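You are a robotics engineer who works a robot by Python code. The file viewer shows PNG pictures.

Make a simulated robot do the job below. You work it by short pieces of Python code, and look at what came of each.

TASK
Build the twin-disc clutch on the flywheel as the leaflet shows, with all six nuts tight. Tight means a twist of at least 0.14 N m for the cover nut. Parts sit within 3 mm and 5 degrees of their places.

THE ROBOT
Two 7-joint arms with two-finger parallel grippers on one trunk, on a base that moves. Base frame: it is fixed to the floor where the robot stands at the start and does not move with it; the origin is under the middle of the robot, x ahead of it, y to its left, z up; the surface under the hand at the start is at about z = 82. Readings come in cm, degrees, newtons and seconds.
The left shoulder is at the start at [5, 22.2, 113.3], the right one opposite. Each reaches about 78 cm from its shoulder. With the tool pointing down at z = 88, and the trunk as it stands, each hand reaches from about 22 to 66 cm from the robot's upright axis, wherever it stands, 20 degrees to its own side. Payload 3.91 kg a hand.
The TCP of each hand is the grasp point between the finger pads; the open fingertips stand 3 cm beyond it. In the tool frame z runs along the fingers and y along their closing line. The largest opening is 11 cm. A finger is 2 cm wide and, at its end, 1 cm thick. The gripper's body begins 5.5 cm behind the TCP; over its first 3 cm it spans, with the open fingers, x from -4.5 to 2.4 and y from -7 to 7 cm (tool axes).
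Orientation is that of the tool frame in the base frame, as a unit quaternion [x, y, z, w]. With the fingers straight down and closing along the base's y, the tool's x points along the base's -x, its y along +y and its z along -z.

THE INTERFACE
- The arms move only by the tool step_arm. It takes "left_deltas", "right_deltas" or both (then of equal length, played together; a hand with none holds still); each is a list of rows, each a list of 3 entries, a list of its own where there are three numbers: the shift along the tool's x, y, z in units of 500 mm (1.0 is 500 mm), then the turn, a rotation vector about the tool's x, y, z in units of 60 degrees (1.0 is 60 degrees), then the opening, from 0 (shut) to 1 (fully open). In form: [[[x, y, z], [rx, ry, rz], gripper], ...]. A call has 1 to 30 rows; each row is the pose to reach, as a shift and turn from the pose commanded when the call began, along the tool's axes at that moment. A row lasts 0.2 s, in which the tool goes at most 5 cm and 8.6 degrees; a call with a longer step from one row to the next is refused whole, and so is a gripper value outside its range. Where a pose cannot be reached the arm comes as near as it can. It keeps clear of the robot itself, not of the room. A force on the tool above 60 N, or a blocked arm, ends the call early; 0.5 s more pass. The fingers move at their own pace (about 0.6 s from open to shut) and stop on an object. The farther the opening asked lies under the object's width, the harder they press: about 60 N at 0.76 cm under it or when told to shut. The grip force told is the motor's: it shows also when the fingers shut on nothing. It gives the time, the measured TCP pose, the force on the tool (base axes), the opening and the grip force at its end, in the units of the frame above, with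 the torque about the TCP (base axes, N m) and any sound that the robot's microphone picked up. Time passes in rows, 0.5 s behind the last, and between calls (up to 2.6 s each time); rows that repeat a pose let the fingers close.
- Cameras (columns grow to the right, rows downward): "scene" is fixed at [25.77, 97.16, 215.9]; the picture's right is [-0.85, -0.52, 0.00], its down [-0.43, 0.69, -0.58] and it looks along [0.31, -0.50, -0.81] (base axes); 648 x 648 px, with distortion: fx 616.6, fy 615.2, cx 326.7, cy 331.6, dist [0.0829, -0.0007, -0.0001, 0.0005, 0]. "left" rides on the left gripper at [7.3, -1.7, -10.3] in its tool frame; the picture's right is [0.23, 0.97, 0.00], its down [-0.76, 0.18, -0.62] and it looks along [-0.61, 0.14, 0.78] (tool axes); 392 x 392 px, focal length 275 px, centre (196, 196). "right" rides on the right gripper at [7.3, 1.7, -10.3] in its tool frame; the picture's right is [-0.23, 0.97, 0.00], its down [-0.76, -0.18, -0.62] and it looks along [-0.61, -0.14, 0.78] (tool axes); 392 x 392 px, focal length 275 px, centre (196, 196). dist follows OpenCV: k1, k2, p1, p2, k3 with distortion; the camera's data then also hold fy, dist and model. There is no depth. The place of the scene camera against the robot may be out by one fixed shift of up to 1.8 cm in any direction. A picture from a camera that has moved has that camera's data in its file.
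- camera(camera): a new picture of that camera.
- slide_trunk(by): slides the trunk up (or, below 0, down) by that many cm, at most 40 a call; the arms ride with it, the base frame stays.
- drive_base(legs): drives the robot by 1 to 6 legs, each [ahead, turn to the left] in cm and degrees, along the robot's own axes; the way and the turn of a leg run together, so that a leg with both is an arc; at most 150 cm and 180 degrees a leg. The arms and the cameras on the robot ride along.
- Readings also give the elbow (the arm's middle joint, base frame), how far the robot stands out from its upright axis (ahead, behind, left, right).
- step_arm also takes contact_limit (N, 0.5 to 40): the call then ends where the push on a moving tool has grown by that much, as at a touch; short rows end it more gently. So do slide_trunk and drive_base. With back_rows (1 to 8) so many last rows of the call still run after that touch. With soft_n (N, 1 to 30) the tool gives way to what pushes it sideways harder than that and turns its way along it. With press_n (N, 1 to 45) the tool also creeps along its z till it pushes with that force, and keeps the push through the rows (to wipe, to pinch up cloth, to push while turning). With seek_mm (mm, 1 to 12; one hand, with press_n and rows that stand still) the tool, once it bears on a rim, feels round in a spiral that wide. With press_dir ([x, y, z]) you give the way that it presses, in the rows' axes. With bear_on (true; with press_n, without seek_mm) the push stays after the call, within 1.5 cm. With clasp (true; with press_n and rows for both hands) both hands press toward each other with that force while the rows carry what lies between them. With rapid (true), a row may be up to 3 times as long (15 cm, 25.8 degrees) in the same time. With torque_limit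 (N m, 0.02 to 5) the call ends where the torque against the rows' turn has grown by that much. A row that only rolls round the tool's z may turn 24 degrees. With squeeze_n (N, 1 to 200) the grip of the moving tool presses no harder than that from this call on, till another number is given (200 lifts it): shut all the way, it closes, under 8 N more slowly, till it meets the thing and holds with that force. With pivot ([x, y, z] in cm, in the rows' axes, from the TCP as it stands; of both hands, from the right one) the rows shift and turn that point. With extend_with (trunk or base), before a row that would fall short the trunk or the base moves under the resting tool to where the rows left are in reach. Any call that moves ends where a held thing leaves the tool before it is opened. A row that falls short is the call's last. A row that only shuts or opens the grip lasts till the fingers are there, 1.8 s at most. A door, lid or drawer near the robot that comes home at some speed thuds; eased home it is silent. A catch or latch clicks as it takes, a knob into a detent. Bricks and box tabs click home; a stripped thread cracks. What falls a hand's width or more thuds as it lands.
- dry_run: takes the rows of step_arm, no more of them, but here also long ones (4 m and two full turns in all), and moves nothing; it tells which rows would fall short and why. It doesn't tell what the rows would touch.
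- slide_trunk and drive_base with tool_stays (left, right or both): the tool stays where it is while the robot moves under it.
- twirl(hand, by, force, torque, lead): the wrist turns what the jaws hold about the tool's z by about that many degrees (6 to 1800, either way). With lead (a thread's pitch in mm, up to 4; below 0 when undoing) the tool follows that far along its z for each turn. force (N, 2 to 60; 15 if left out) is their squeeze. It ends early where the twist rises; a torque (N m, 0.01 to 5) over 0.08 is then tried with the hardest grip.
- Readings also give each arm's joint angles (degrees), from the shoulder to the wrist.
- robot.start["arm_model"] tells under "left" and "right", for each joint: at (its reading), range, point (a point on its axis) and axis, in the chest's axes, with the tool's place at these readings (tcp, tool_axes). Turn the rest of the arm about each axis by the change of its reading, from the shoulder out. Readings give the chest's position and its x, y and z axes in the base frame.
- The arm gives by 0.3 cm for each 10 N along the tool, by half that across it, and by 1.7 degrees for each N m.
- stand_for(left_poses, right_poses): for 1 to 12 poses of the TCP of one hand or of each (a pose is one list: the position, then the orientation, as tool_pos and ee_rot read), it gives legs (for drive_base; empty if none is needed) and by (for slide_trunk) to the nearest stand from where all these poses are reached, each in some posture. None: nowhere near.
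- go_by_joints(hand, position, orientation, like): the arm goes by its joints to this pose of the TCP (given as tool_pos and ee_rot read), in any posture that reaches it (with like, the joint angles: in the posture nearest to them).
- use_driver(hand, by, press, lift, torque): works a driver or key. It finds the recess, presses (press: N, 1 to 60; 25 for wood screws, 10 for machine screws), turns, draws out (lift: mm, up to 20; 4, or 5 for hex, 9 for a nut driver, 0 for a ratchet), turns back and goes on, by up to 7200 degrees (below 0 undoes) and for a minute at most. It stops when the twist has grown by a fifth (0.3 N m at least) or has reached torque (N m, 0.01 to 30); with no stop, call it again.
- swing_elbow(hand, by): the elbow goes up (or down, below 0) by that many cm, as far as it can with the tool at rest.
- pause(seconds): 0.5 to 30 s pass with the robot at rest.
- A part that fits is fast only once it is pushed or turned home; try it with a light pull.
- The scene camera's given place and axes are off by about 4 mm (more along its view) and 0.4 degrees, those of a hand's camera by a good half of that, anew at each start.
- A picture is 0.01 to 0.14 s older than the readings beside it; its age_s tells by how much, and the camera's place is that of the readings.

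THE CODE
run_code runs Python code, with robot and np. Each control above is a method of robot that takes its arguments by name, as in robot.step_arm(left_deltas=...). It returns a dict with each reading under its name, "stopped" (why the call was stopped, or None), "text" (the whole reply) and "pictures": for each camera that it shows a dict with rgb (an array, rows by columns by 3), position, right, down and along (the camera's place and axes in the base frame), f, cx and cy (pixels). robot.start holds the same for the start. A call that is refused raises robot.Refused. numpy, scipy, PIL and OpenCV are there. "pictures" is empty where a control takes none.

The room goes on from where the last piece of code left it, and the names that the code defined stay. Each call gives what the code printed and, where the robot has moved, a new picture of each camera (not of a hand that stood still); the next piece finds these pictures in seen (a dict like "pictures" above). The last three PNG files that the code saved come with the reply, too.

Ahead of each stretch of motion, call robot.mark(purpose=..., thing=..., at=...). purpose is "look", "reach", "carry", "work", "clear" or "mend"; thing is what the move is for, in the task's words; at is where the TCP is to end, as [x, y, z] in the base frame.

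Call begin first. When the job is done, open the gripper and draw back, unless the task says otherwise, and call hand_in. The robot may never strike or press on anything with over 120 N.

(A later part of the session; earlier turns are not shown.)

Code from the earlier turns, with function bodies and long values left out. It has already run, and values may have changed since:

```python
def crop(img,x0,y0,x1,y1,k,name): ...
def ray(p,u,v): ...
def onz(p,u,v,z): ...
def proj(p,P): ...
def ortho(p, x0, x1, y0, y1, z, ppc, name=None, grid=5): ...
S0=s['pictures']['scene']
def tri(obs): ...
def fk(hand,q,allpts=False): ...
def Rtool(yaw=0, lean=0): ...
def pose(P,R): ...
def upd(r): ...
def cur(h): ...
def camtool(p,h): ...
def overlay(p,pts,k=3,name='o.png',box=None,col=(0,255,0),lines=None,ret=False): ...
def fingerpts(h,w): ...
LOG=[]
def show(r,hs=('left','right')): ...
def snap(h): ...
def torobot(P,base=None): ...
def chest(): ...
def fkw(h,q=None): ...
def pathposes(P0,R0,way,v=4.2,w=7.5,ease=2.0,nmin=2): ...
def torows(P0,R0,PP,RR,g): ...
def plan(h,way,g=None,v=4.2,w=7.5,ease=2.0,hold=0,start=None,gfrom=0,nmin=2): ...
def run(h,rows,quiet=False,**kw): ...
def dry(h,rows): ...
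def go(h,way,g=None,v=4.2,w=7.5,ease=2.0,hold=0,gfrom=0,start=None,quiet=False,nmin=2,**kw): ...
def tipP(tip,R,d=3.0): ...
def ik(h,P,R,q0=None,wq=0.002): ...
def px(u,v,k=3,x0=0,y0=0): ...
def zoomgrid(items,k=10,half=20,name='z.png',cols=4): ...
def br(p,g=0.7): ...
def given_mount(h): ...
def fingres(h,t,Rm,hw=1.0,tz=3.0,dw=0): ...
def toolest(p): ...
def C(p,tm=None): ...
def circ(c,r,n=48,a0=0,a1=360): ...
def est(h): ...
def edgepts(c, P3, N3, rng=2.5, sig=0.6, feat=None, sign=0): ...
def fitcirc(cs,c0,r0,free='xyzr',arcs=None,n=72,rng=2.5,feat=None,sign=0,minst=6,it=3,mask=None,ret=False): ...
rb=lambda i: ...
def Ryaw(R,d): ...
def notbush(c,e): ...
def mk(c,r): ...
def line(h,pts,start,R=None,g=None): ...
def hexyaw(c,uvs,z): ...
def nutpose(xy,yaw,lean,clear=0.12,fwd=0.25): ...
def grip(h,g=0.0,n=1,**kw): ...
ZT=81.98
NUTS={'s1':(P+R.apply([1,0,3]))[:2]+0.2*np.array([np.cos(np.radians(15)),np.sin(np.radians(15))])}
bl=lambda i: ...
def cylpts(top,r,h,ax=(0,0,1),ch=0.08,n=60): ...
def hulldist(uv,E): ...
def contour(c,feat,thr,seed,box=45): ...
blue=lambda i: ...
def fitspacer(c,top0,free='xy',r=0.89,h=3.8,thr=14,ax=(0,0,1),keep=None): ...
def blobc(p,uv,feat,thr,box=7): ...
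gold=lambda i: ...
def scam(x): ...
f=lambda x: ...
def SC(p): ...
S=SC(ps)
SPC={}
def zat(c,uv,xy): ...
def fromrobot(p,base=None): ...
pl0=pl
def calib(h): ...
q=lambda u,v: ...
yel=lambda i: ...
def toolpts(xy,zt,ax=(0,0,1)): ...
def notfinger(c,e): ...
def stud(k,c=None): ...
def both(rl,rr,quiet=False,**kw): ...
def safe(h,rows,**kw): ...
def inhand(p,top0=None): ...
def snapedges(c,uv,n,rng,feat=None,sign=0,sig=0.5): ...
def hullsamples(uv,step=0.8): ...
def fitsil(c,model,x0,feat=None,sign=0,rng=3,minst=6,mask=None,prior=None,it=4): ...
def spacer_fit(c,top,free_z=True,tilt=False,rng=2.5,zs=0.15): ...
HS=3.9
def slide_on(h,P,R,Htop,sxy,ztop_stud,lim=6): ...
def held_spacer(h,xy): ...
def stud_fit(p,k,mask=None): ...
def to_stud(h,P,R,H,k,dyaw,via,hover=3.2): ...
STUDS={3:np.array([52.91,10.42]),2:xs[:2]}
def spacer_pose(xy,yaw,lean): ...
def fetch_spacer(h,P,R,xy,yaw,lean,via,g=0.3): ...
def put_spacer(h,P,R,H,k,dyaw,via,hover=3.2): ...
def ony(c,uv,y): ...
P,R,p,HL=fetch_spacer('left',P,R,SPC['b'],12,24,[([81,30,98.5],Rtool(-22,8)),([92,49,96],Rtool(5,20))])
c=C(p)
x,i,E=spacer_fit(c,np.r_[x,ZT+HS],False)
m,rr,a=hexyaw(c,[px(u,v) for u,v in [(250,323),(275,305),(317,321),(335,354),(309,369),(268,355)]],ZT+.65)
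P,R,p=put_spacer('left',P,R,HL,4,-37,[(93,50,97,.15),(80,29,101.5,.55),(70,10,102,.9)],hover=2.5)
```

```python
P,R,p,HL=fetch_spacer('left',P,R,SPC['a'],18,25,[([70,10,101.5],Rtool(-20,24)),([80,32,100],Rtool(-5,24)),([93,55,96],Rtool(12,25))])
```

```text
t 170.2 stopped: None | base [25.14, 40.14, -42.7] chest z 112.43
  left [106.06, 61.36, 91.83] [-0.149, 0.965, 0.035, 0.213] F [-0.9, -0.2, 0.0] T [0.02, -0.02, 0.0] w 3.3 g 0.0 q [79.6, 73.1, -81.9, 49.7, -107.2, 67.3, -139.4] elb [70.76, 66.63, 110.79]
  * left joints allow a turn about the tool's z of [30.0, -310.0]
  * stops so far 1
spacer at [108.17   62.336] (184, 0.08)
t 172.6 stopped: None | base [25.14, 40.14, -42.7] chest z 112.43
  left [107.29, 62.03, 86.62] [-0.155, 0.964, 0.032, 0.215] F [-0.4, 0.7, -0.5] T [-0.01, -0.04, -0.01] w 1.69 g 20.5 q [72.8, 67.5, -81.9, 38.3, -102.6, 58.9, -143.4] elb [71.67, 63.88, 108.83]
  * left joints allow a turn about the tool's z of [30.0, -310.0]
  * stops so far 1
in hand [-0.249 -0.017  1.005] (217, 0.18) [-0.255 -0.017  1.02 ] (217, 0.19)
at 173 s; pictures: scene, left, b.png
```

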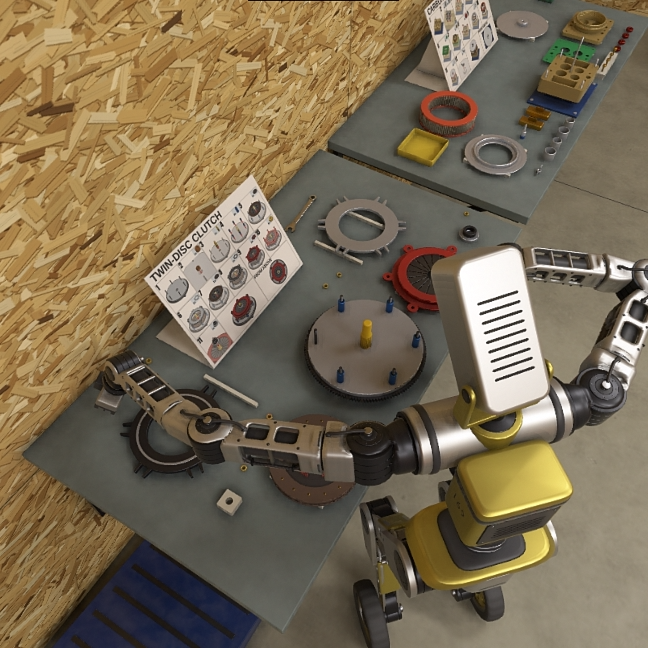

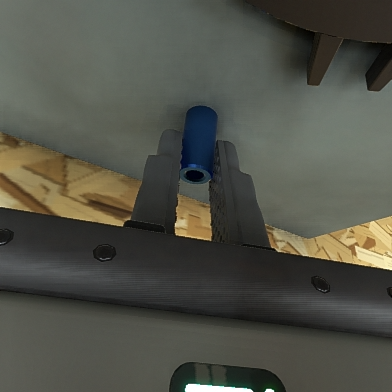

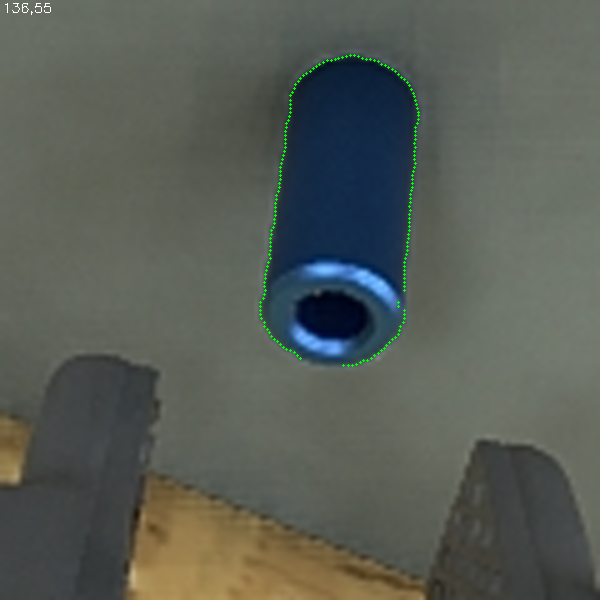

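```python
P,R,p=put_spacer('left',P,R,HL,0,-70,[(93,55,96,.25),(80,34,100,.7)],hover=2.5)
```

```text
t 176.5 stopped: None | base [25.14, 40.14, -42.7] chest z 112.04
  left [74.23, 23.5, 100.02] [0.425, 0.879, -0.097, 0.194] F [0.1, -1.0, 0.1] T [0.0, 0.01, -0.01] w 1.68 g 20.8 q [90.1, 56.2, -79.8, 115.2, -104.7, 82.8, -129.6] elb [73.53, 58.09, 112.34]
  * left joints allow a turn about the tool's z of [40.0, -310.0]
  * stops so far 1
held [-0.259 -0.018  1.038] (221, 0.18) [-0.251 -0.017  1.01 ]
stud 0 [74.612 23.161 92.985] (192, 0.17) model [74.61 23.05 87.07]
t 180.9 stopped: None | base [25.14, 40.15, -42.7] chest z 112.06
  left [74.19, 23.62, 91.66] [0.424, 0.879, -0.097, 0.197] F [0.8, 2.2, 8.4] T [0.09, -0.01, 0.01] w 1.68 g 20.6 q [80.1, 57.0, -84.8, 116.2, -116.2, 73.7, -126.6] elb [73.08, 58.44, 109.19]
  * left joints allow a turn about the tool's z of [50.0, -340.0]
  * stops so far 1
depth [0.09 0.07 6.  ]
spacer bottom z 86.99255730406325
at 181 s; pictures: scene, left, a.png
```

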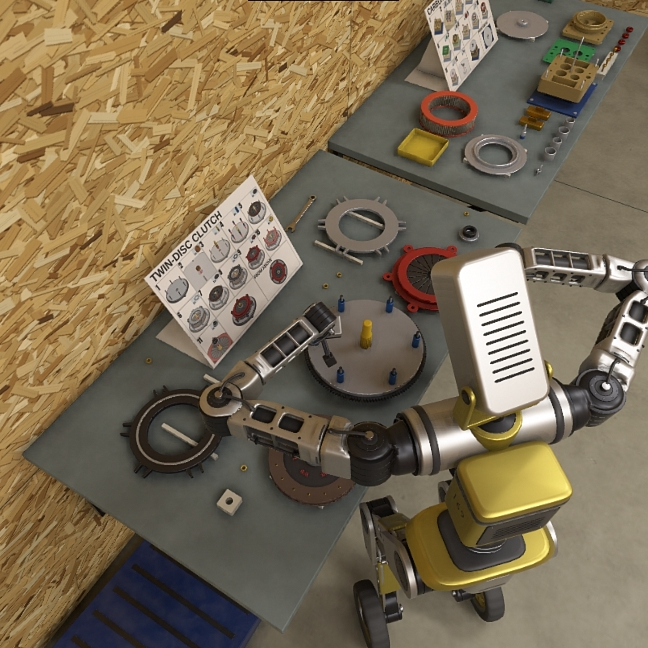

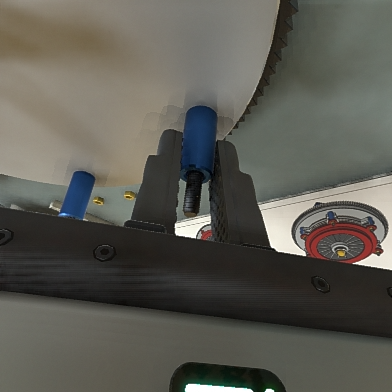

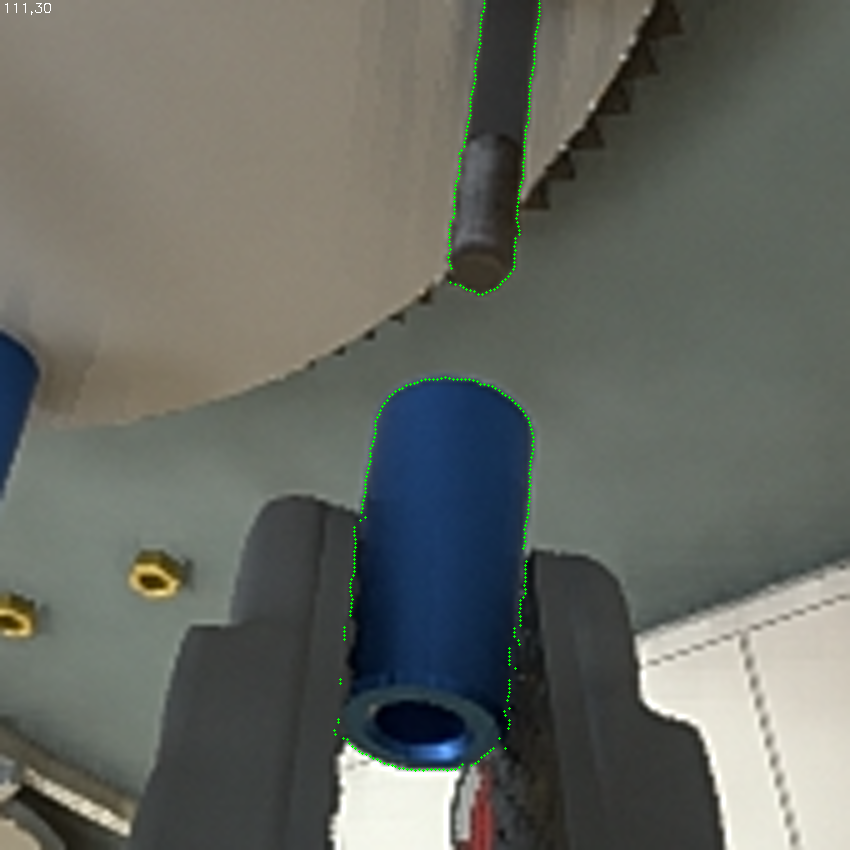

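```python
pc=[q for q in LOG if q['h']=='left' and abs(q['P'][0]-89.3)<.3 and q['P'][2]<88][0]
print('leaflet corner',onz(C(pc),301,195,ZT),'rear foot',onz(S,156,336,ZT))
print(STUDS)
for yaw in (-5,-10,-15):
    P_,R_=nutpose(NUTS['far'],yaw,33,clear=0.08,fwd=0.25)
    way=[(P+[0,0,5.7],R),([82,38,98],Rtool(-30,27)),([95,53,94],Rtool(yaw,31)),(P_+[-1.5,4.5,2.6],R_),(P_+[-.7,0.3,2],R_),(P_,R_)]
    print(yaw,ik('left',P_,R_,[72.8, 67.5, -81.9, 38.3, -102.6, 58.9, -143.4]));dry('left',plan('left',way,start=(P,R)))
```

```text
leaflet corner [94.54658473 41.16205315 81.98      ] rear foot [113.24585179  40.31484979  81.98      ]
{3: array([52.91, 10.42]), 2: array([52.863, 23.036]), 1: array([63.796, 29.442]), 5: array([74.721, 10.526]), 4: array([63.853,  4.148]), 0: array([74.612, 23.161])}
-5 (array([  72.2,   59.4,  -82.9,   45.3, -107.4,   48.3, -148.8]), np.float64(0.0), array([ 72.6,  60.3, 107.2]))
dry 18 every row is in reach
-10 (array([  71.3,   60.2,  -81.6,   45. , -103.6,   46.9, -156.8]), np.float64(0.0), array([ 72.4,  60.7, 107.1]))
dry 18 every row is in reach
-15 (array([  70.4,   60.7,  -79.8,   44. ,  -99.5,   46.1, -165.6]), np.float64(0.0), array([ 72.3,  61. , 106.9]))
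dry 18 every row is in reach
at 181 s; pictures: scene
```

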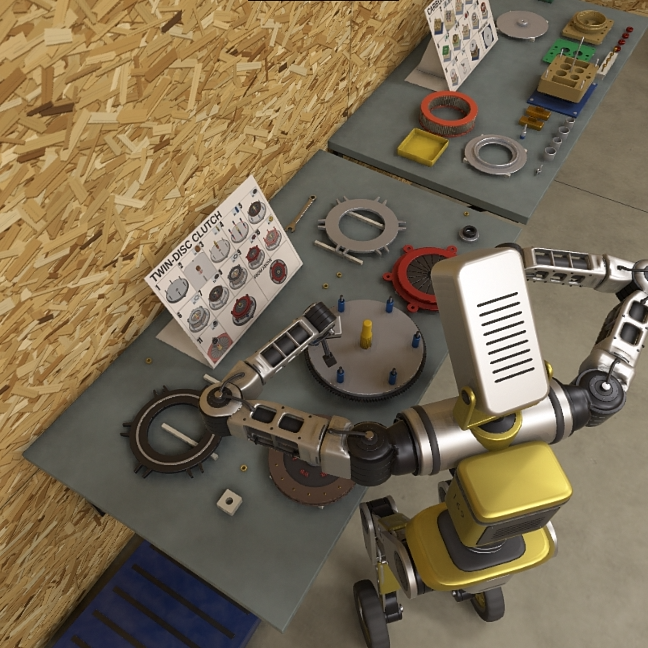

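```python
FC=np.array([63.79,16.79,87.0])
P_,R_=nutpose(NUTS['far'],-14,33,clear=0.08,fwd=0.25)
robot.mark(purpose='reach',thing='nut',at=P_.tolist())
Pc=P-[0,0,.5]
rows=line('left',[P+[0,0,.02],P+[0,0,.08]],(Pc,R),g=0.28)+plan('left',[(P+[0,0,5.5],R),([82,38,98],Rtool(-30,27)),([95,53,94],Rtool(-14,31)),(P_+[-2.2,4.2,3],R_),(P_+[-1.0,1.8,2.3],R_)],start=(Pc,R),g=0.28)
r=safe('left',rows);P,R,p=est('left')
overlay(C(p),circ(np.r_[NUTS['far'],ZT+.65],.75),4,'b.png',(0,0,300,250))
```

```text
t 185.1 stopped: None | base [25.14, 40.14, -42.7] chest z 112.02
  left [107.71, 49.71, 87.33] [0.118, 0.953, -0.034, 0.278] F [-0.4, -0.3, 0.0] T [-0.01, -0.01, 0.0] w 3.06 g 0.0 q [77.3, 66.6, -89.1, 51.7, -97.4, 47.1, -161.5] elb [71.87, 63.34, 109.12]
  * left joints allow a turn about the tool's z of [10.0, -330.0]
  * stops so far 1
at 185 s; pictures: scene, left, b.png
```

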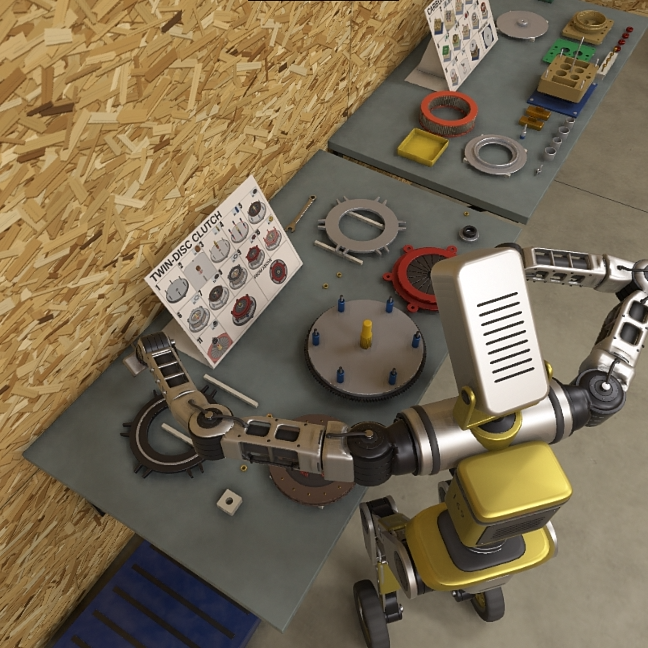

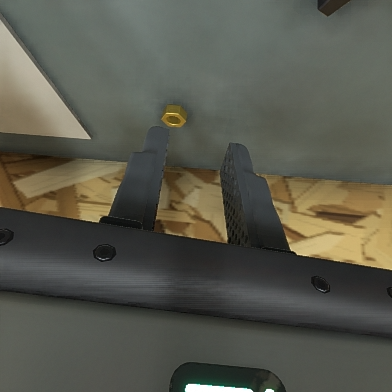

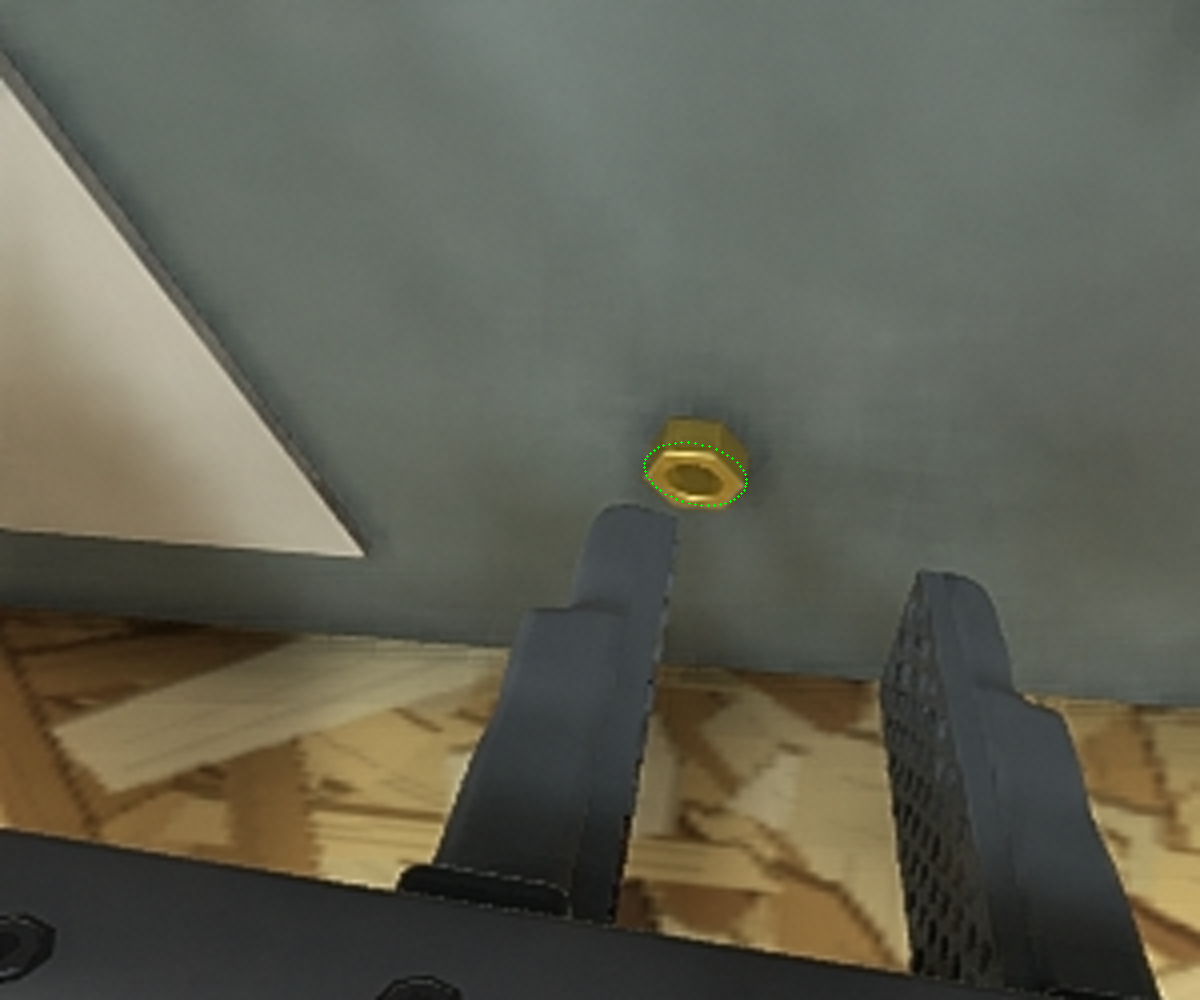

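```python
n=onz(C(p),*px(695,478,4),ZT+.65);print(n,onz(C(p),*px(368,554,4),ZT))
P_,R_=nutpose(n[:2],-14,33,clear=0.08,fwd=0.25)
r=safe('left',plan('left',[(P_+[-.25,0.15,1.1],R_),(P_,R_)],start=(P,R),v=1.5,nmin=3),contact_limit=4)
r=grip('left',squeeze_n=20)
P,R,p=est('left');print(P+R.apply([1,0,3]))
overlay(C(p),None,5,'a.png',(100,60,300,230))
```

```text
[109.71755514  47.67778365  82.63      ] [113.86200712  40.73176766  81.98      ]
t 187.0 stopped: None | base [25.14, 40.14, -42.7] chest z 112.02
  left [108.7, 48.08, 84.94] [0.118, 0.951, -0.034, 0.285] F [1.0, 0.7, 0.4] T [-0.03, 0.02, -0.03] w 3.06 g 0.0 q [74.4, 61.0, -88.6, 44.3, -95.7, 43.6, -163.5] elb [72.46, 60.8, 108.0]
  * left joints allow a turn about the tool's z of [10.0, -330.0]
  * stops so far 1
t 188.5 stopped: None | base [25.14, 40.14, -42.7] chest z 112.02
  left [108.65, 48.04, 84.93] [0.118, 0.95, -0.036, 0.286] F [-0.4, -0.1, 1.9] T [0.0, -0.02, 0.01] w 1.33 g 16.4 q [74.3, 61.3, -88.7, 44.9, -96.0, 43.3, -163.0] elb [72.73, 61.49, 108.14]
  * left joints allow a turn about the tool's z of [10.0, -330.0]
  * stops so far 1
[109.42352895  47.79967388  81.97742261]
at 189 s; pictures: scene, left, a.png
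```

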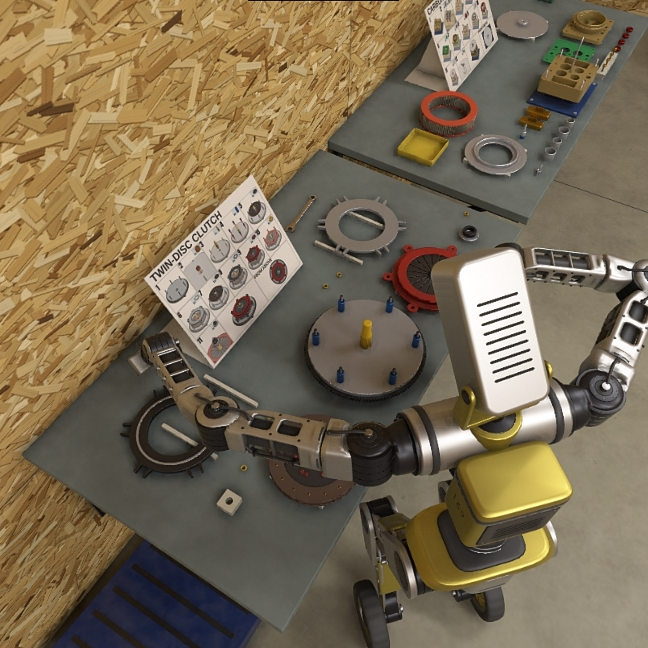

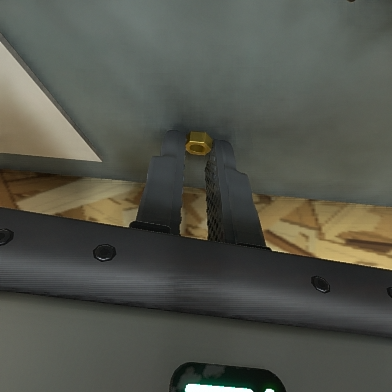

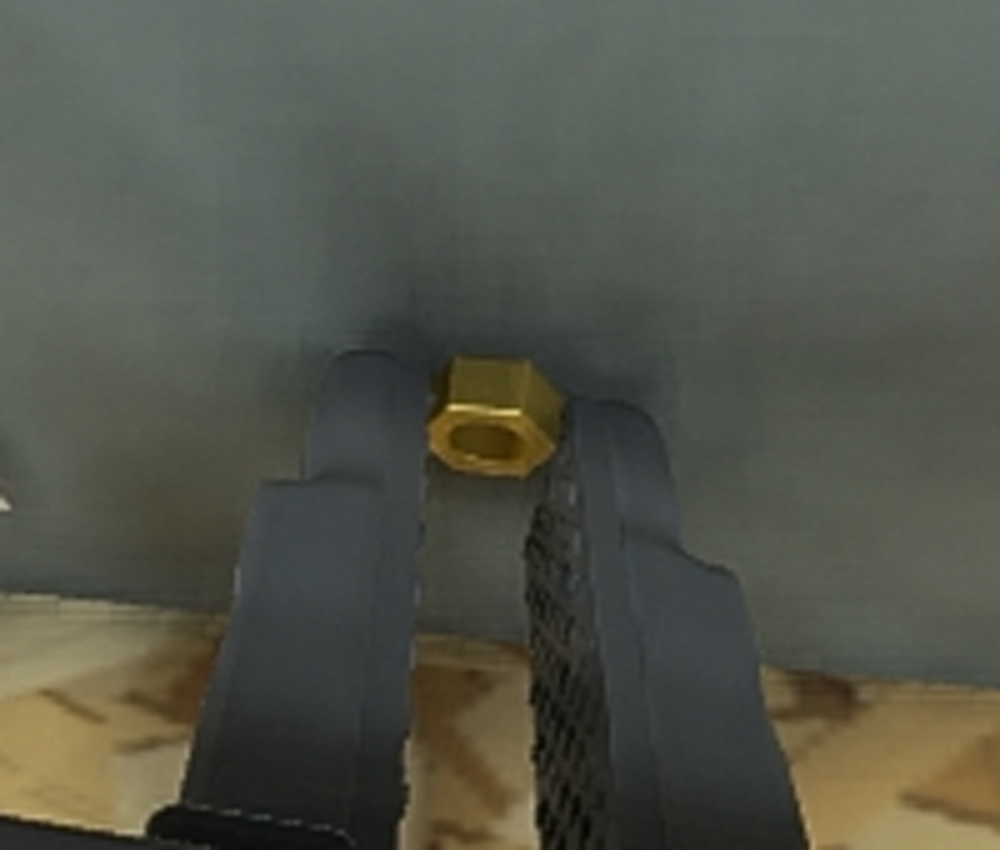

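```python
Rs=Ryaw(R,-6);Ps=np.array([79.5,37.2,ZT])-Rs.apply([1,0,3])
robot.mark(purpose='carry',thing='nut',at=Ps.tolist())
r=safe('left',plan('left',[(P+[-.3,.5,1.5],R),(P+[-2.5,4.2,3.5],R),([94,52,92],R),(Ps+[1.5,3,4.5],Rs),(Ps+[0,0,.9],Rs)],start=(P,R)))
P,R,p=est('left')
r=run('left',line('left',[Ps+[0,0,z] for z in (.45,.2,.05,-0.07,-.2,-.3)],(P,R),R=Rs),contact_limit=2.5)
P,R,p=est('left');print(P+R.apply([1,0,3]))
NUTS['s3']=(P+R.apply([1,0,3]))[:2]+0.3*np.array([np.cos(np.radians(-20)),np.sin(np.radians(-20))])
overlay(C(p),None,3,'a.png',(0,0,392,260))
```

```text
t 191.5 stopped: None | base [25.14, 40.14, -42.7] chest z 112.51
  left [78.78, 37.54, 85.9] [0.166, 0.944, -0.049, 0.281] F [-1.1, -0.1, -0.3] T [-0.03, -0.02, 0.01] w 1.33 g 16.4 q [69.9, 77.5, -91.6, 126.8, -140.8, 69.8, -95.1] elb [69.39, 68.66, 109.43]
  * left joints allow a turn about the tool's z of [80.0, -270.0]
  * stops so far 1
t 193.4 stopped: stopped in row 6 (left hand): the force on the tool changed by as much as was asked; the commanded pose now lies on the row's line, as far along as the tool got | base [25.14, 40.14, -42.7] chest z 112.5
  left [78.61, 37.38, 84.96] [0.17, 0.942, -0.053, 0.284] F [-0.3, 0.5, -0.2] T [-0.03, 0.0, 0.03] w 1.33 g 16.5 q [68.4, 77.3, -92.3, 126.7, -143.0, 68.4, -94.0] elb [69.25, 68.87, 109.17]
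  * left joints allow a turn about the tool's z of [80.0, -270.0]
  * stops so far 1
  * stopped in row 6 (left hand) the force on the tool changed by as much as was asked; the commanded pose now lies on the row's line, as far along as the tool got
[79.38542206 37.06521947 82.04876252]
at 193 s; pictures: scene, left, a.png
```

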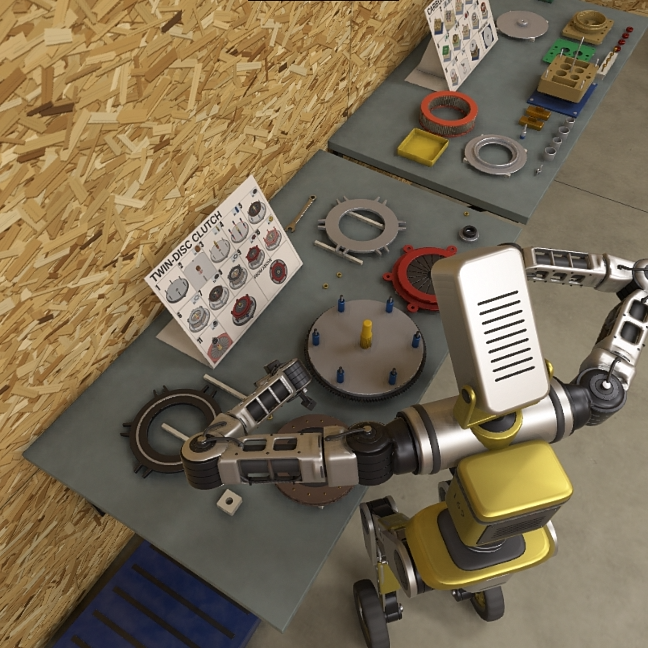

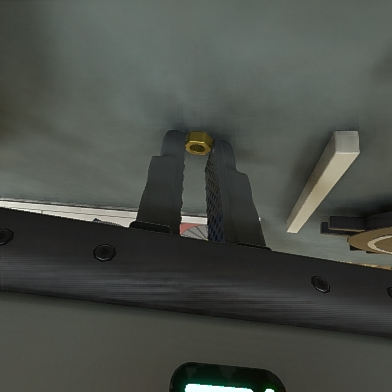

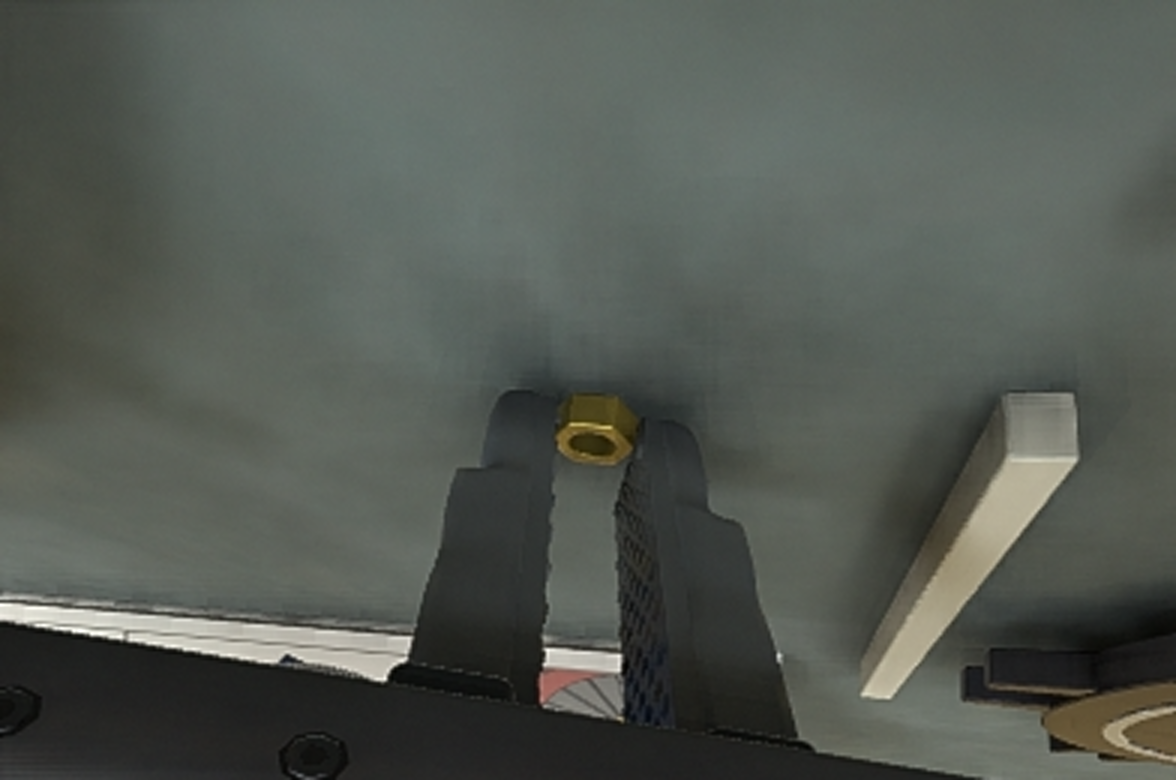

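```python
Pt=fromrobot([33.5,29.5,103]);Rt=Rtool(-42.7+10,0)
robot.mark(purpose='reach',thing='friction disc',at=[59.2,48,89])
rows=line('left',[P+[0,0,.05],P+[0,0,.1]],(P,R),g=0.28);b=plan('left',[(P+[0,0,4],R),(Pt,Rt)],start=(P,R),g=0.28)
for k in range(2,len(b)): b[k][2]=0.62
r=safe('left',rows+b)
P,R,pA=est('left')
r=upd(robot.drive_base(legs=[[-4,-18],[0,-23.5],[24.8,0],[0,84.2]]));show(r);print(r['chest position'])
P,R,p=est('left');pd0=p
overlay(C(pA),None,3,'a.png',(0,0,392,260))
overlay(C(p),None,3,'b.png',(0,0,392,260))
```

```text
t 196.2 stopped: None | base [25.14, 40.14, -42.7] chest z 112.5
  left [69.59, 38.98, 103.11] [0.28, 0.96, 0.003, 0.002] F [-0.4, -0.2, 0.2] T [-0.03, 0.0, 0.03] w 6.85 g 0.1 q [91.6, 73.0, -70.9, 124.8, -77.8, 106.8, -116.0] elb [70.64, 66.77, 113.46]
  * left joints allow a turn about the tool's z of [50.0, -290.0]
  * stops so far 1
t 203.8 stopped: None | base [25.67, 19.18, -1.8] chest z 112.49
  left [59.52, 47.4, 102.95] [-0.076, 0.997, 0.003, 0.0] F [0.7, 0.8, 0.3] T [0.0, 0.02, -0.01] w 6.85 g 0.1 q [91.4, 73.1, -70.8, 124.8, -77.8, 106.8, -116.0] elb [42.08, 68.72, 113.52]
  right [61.98, 1.06, 100.86] [-0.009, 0.999, 0.002, 0.041] F [-0.4, 0.0, 0.7] T [-0.03, -0.01, 0.01] w 3.27 g 0.0 q [97.8, 50.2, -83.4, 122.3, -83.5, 96.1, -110.3] elb [49.21, -25.54, 115.24]
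  * stops so far 1
[25.38, 19.27, 112.49]
at 204 s; pictures: scene, right, left, a.png, b.png
```

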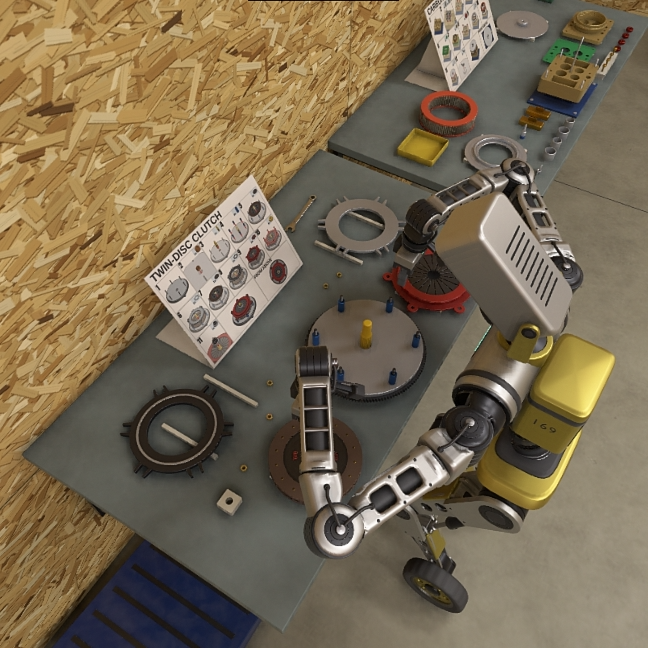

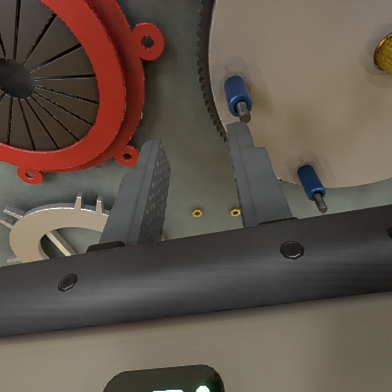

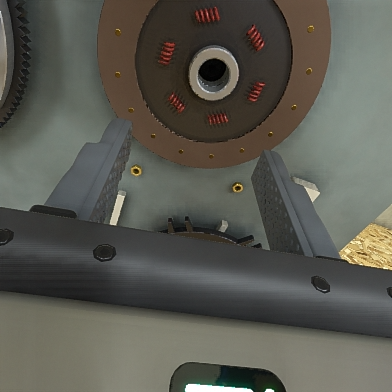

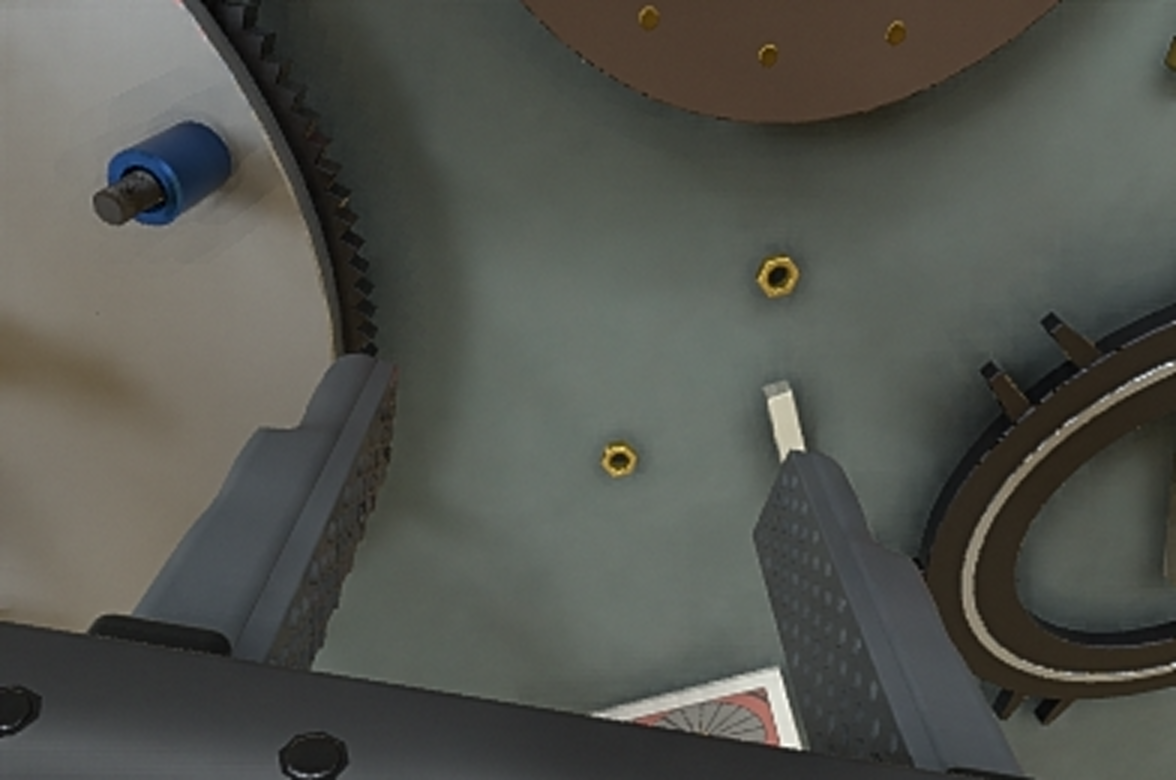

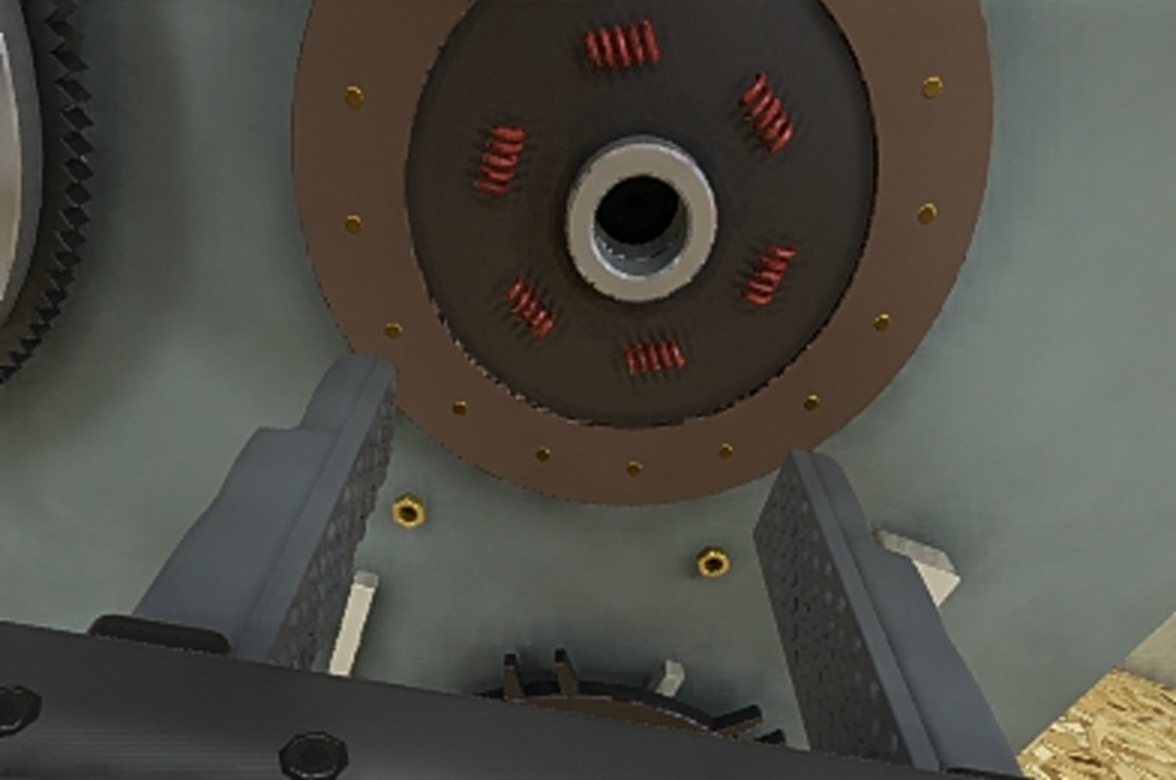

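```python
pe=[q for q in LOG if q['h']=='left' and abs(q['P'][0]-72.7)<.4 and abs(q['P'][1]-49.7)<.4]
print(len(pe))
cs=[C(q) for q in [pl0,pd0,pA]+pe[:1]+pe[-1:]]
nf=lambda c,e:(e[:,1]<118)|((e[:,0]>140)&(e[:,0]<245)&(e[:,1]<175))
xd,i=fitcirc(cs,[58.9,48.5,85.4],10.6,'xyzr',n=360,rng=7,feat=gold,sign=-1,minst=6,it=6,mask=nf);print('face',xd,i)
for q in (pl0,pd0): print(fitcirc([C(q)],xd[:3],xd[3],'xy',n=360,rng=3,feat=gold,sign=-1,minst=6,mask=nf))
for z in (86,86.4,86.8,87.2):
    print(z,[fitcirc([C(q)],[xd[0],xd[1],z],2.2,'xyr',arcs=[arc],n=90,rng=4,sign=-1,minst=15)[0] for q,arc in((pl0,(-140,90)),(pd0,(-90,130)))])
zoomgrid([(pd0,214,73)],k=10,half=40,name='a.png')
ps=snap('scene');crop(S0['rgb'],150,170,310,330,7,'b.png')
```

```text
2
face [58.706 48.778 85.637 10.655] (571, 0.2)
(array([58.615, 48.695, 85.637, 10.655]), (185, 0.07))
(array([58.724, 48.804, 85.637, 10.655]), (180, 0.09))
86 [array([58.735, 48.738, 86.   ,  2.321]), array([58.816, 48.867, 86.   ,  2.347])]
86.4 [array([58.667, 48.681, 86.4  ,  2.295]), array([58.725, 48.802, 86.4  ,  2.314])]
86.8 [array([58.6  , 48.626, 86.8  ,  2.267]), array([58.637, 48.741, 86.8  ,  2.277])]
87.2 [array([58.534, 48.57 , 87.2  ,  2.24 ]), array([58.547, 48.676, 87.2  ,  2.244])]
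at 204 s; pictures: a.png, b.png
```

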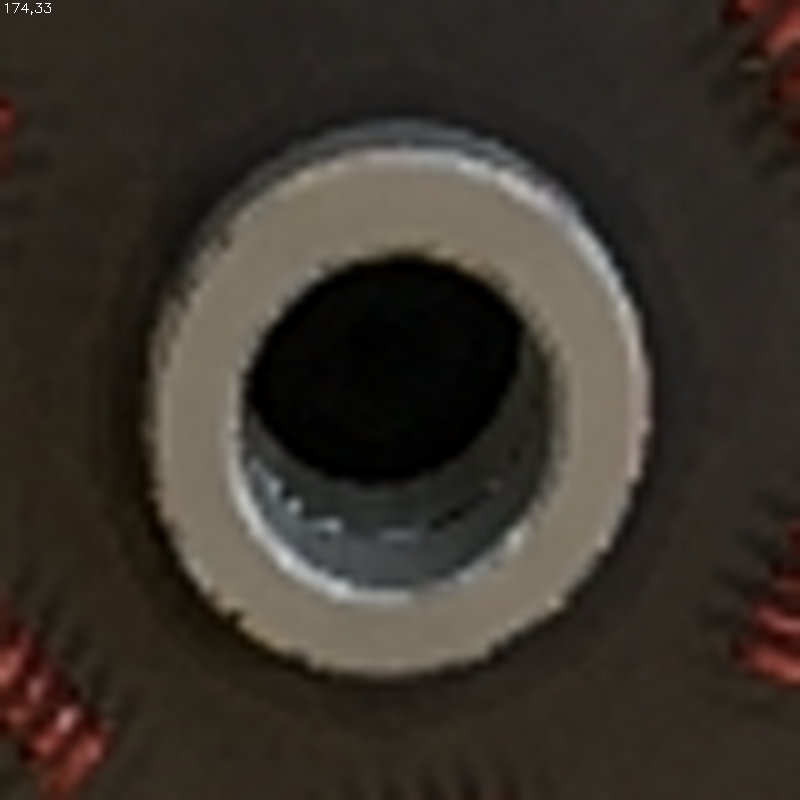

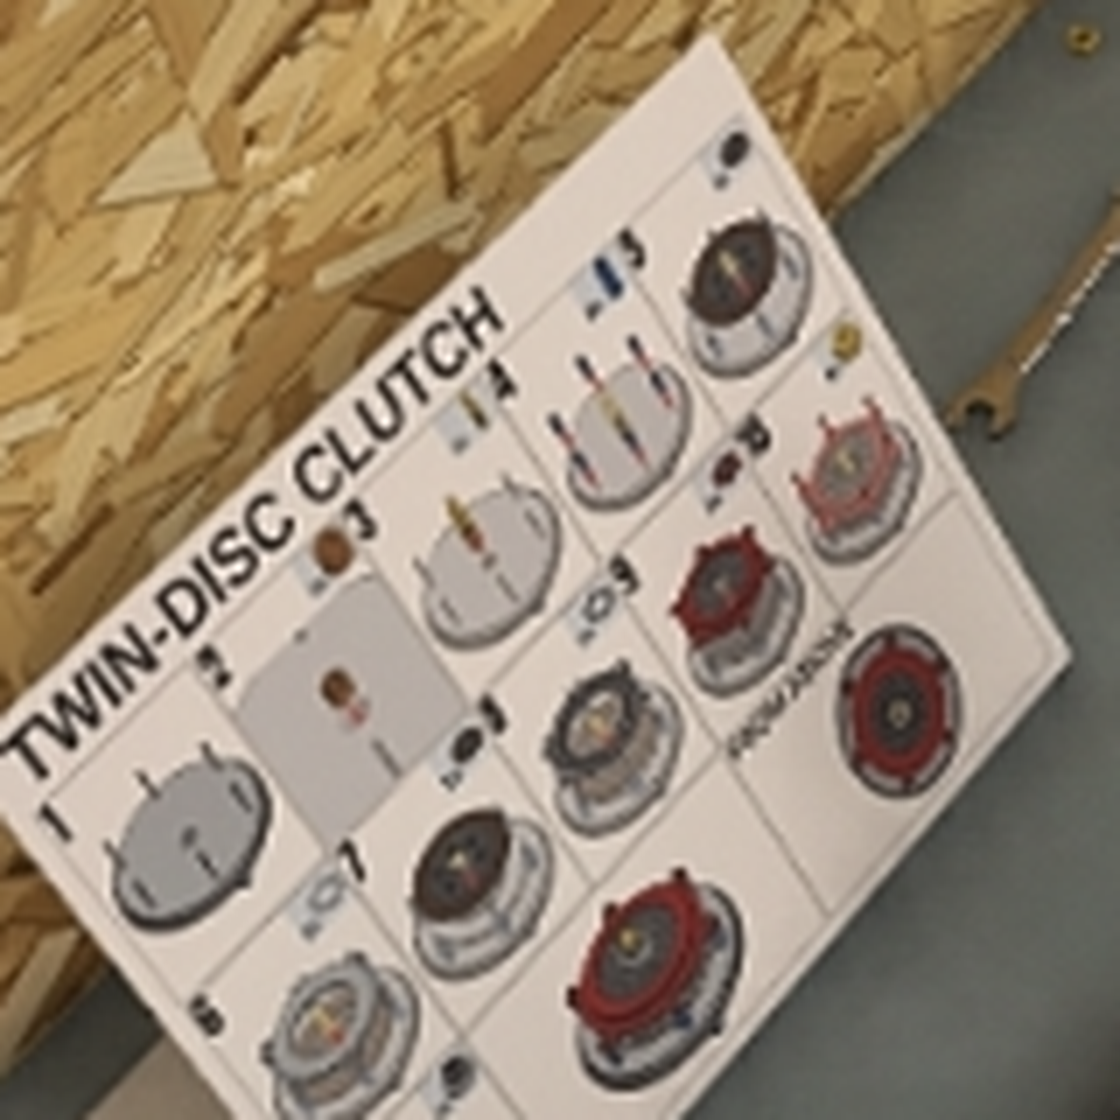

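```python
HUB=np.array([58.72,48.8,86.48]);Rd=Rtool(10,0);P_=tipP(HUB-[0,0,.82],Rd)
robot.mark(purpose='reach',thing='friction disc',at=P_.tolist())
r=safe('left',plan('left',[(P_+[0,0,3],Rd)],start=(P,R),g=0.52))
P,R,p=est('left');pd1=p
def hubfit(p,c0,free='xy',r=2.3,arc=(-60,80)):
    return fitcirc([C(p)],c0,r,free,arcs=[arc],n=80,rng=4,sign=-1,minst=12)
print(fitcirc([C(pd0),C(pd1)],HUB,2.3,'xyzr',arcs=[(-90,130),(-60,80)],n=90,rng=4,sign=-1,minst=15))
print(hubfit(p,HUB))
print(fitcirc([C(p)],xd[:3],xd[3],'xyz',n=360,rng=4,feat=gold,sign=-1,minst=6,mask=nf))
overlay(C(p),np.r_[circ(HUB,2.3),circ(HUB,1.42),circ(xd[:3],xd[3],120)],3,'b.png',(0,0,392,260))
```

```text
t 205.5 stopped: None | base [25.66, 19.19, -1.8] chest z 112.48
  left [58.75, 48.84, 91.65] [-0.088, 0.996, 0.0, 0.001] F [-0.4, -0.4, 0.2] T [0.01, 0.0, 0.01] w 5.95 g 0.0 q [75.8, 79.9, -78.8, 129.3, -93.7, 89.3, -119.0] elb [38.97, 69.77, 111.31]
  * left joints allow a turn about the tool's z of [50.0, -290.0]
  * stops so far 1
(array([58.726, 48.816, 86.438,  2.299]), (180, 0.19))
(array([58.697, 48.815, 86.48 ,  2.3  ]), (80, 0.18))
(array([58.709, 48.841, 85.597, 10.655]), (68, 0.07))
at 206 s; pictures: scene, left, b.png
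```

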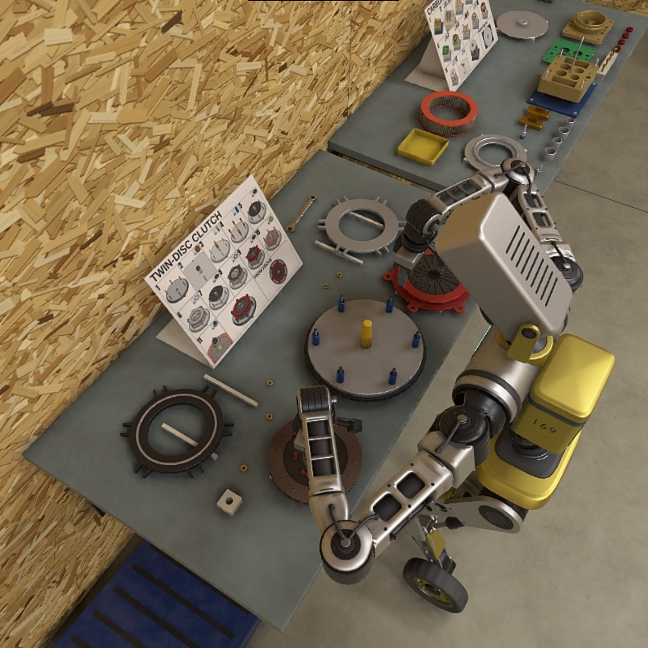

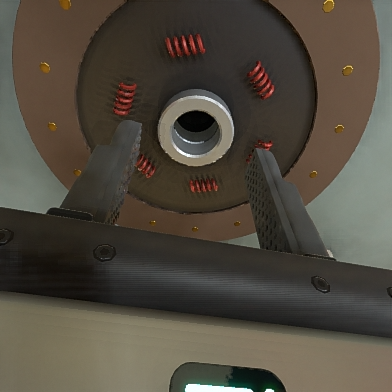

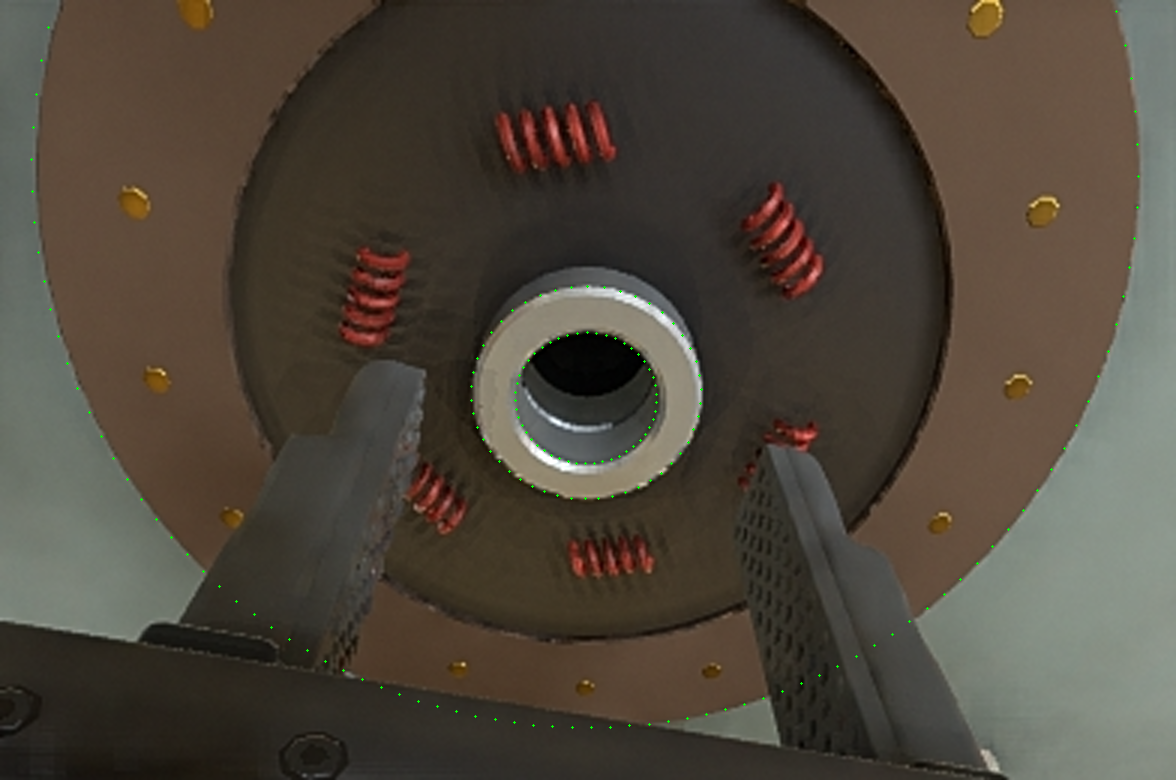

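```python
HUB=np.array([58.71,48.82,86.46]);P_=tipP(HUB-[0,0,.85],Rd)
r=safe('left',plan('left',[(P_,Rd)],start=(P,R),v=1.5,nmin=3),contact_limit=5)
r=grip('left',squeeze_n=60)
P,R,p=est('left');x,i=hubfit(p,HUB);HD=R.inv().apply(x[:3]-P);print(x,i,HD)
robot.mark(purpose='carry',thing='friction disc',at=[63.8,16.8,91])
r=run('left',line('left',[P+[0,0,z] for z in (.4,1.2,2.5,3.5,3.5)],(P,R)))
P,R,p=est('left');pd2=p
overlay(C(p),np.r_[circ(P+R.apply(HD),2.3),circ(P+R.apply(HD+[0,0,.86]),xd[3],120)],3,'b.png',(0,0,392,260))
```

```text
t 207.4 stopped: None | base [25.66, 19.19, -1.8] chest z 112.49
  left [58.65, 48.89, 88.51] [-0.089, 0.996, 0.0, 0.001] F [1.0, -0.7, -0.4] T [-0.01, 0.02, -0.02] w 5.77 g 0.1 q [71.7, 79.2, -81.2, 128.3, -98.4, 84.8, -118.9] elb [39.03, 69.68, 110.47]
  * left joints allow a turn about the tool's z of [50.0, -290.0]
  * stops so far 1
t 208.3 stopped: None | base [25.67, 19.19, -1.8] chest z 112.49
  left [58.65, 48.91, 88.5] [-0.086, 0.996, 0.0, 0.001] F [-0.7, -0.4, 0.3] T [-0.09, 0.1, -0.07] w 4.58 g 59.8 q [71.7, 79.2, -81.2, 128.3, -98.4, 84.8, -119.3] elb [39.03, 69.68, 110.47]
  * left joints allow a turn about the tool's z of [50.0, -290.0]
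  * stops so far 1
[58.67  48.827 86.46   2.3  ] (80, 0.19) [ 0.08608433 -0.01148885  2.05061934]
t 209.5 stopped: None | base [25.67, 19.19, -1.8] chest z 112.48
  left [58.72, 48.9, 92.11] [-0.086, 0.996, 0.0, 0.0] F [0.3, -0.4, -8.6] T [0.01, 0.01, -0.03] w 4.58 g 60.3 q [75.4, 80.0, -77.2, 129.3, -93.0, 90.4, -119.4] elb [39.12, 70.09, 111.14]
  * left joints allow a turn about the tool's z of [50.0, -290.0]
  * stops so far 1
at 210 s; pictures: scene, left, b.png
```

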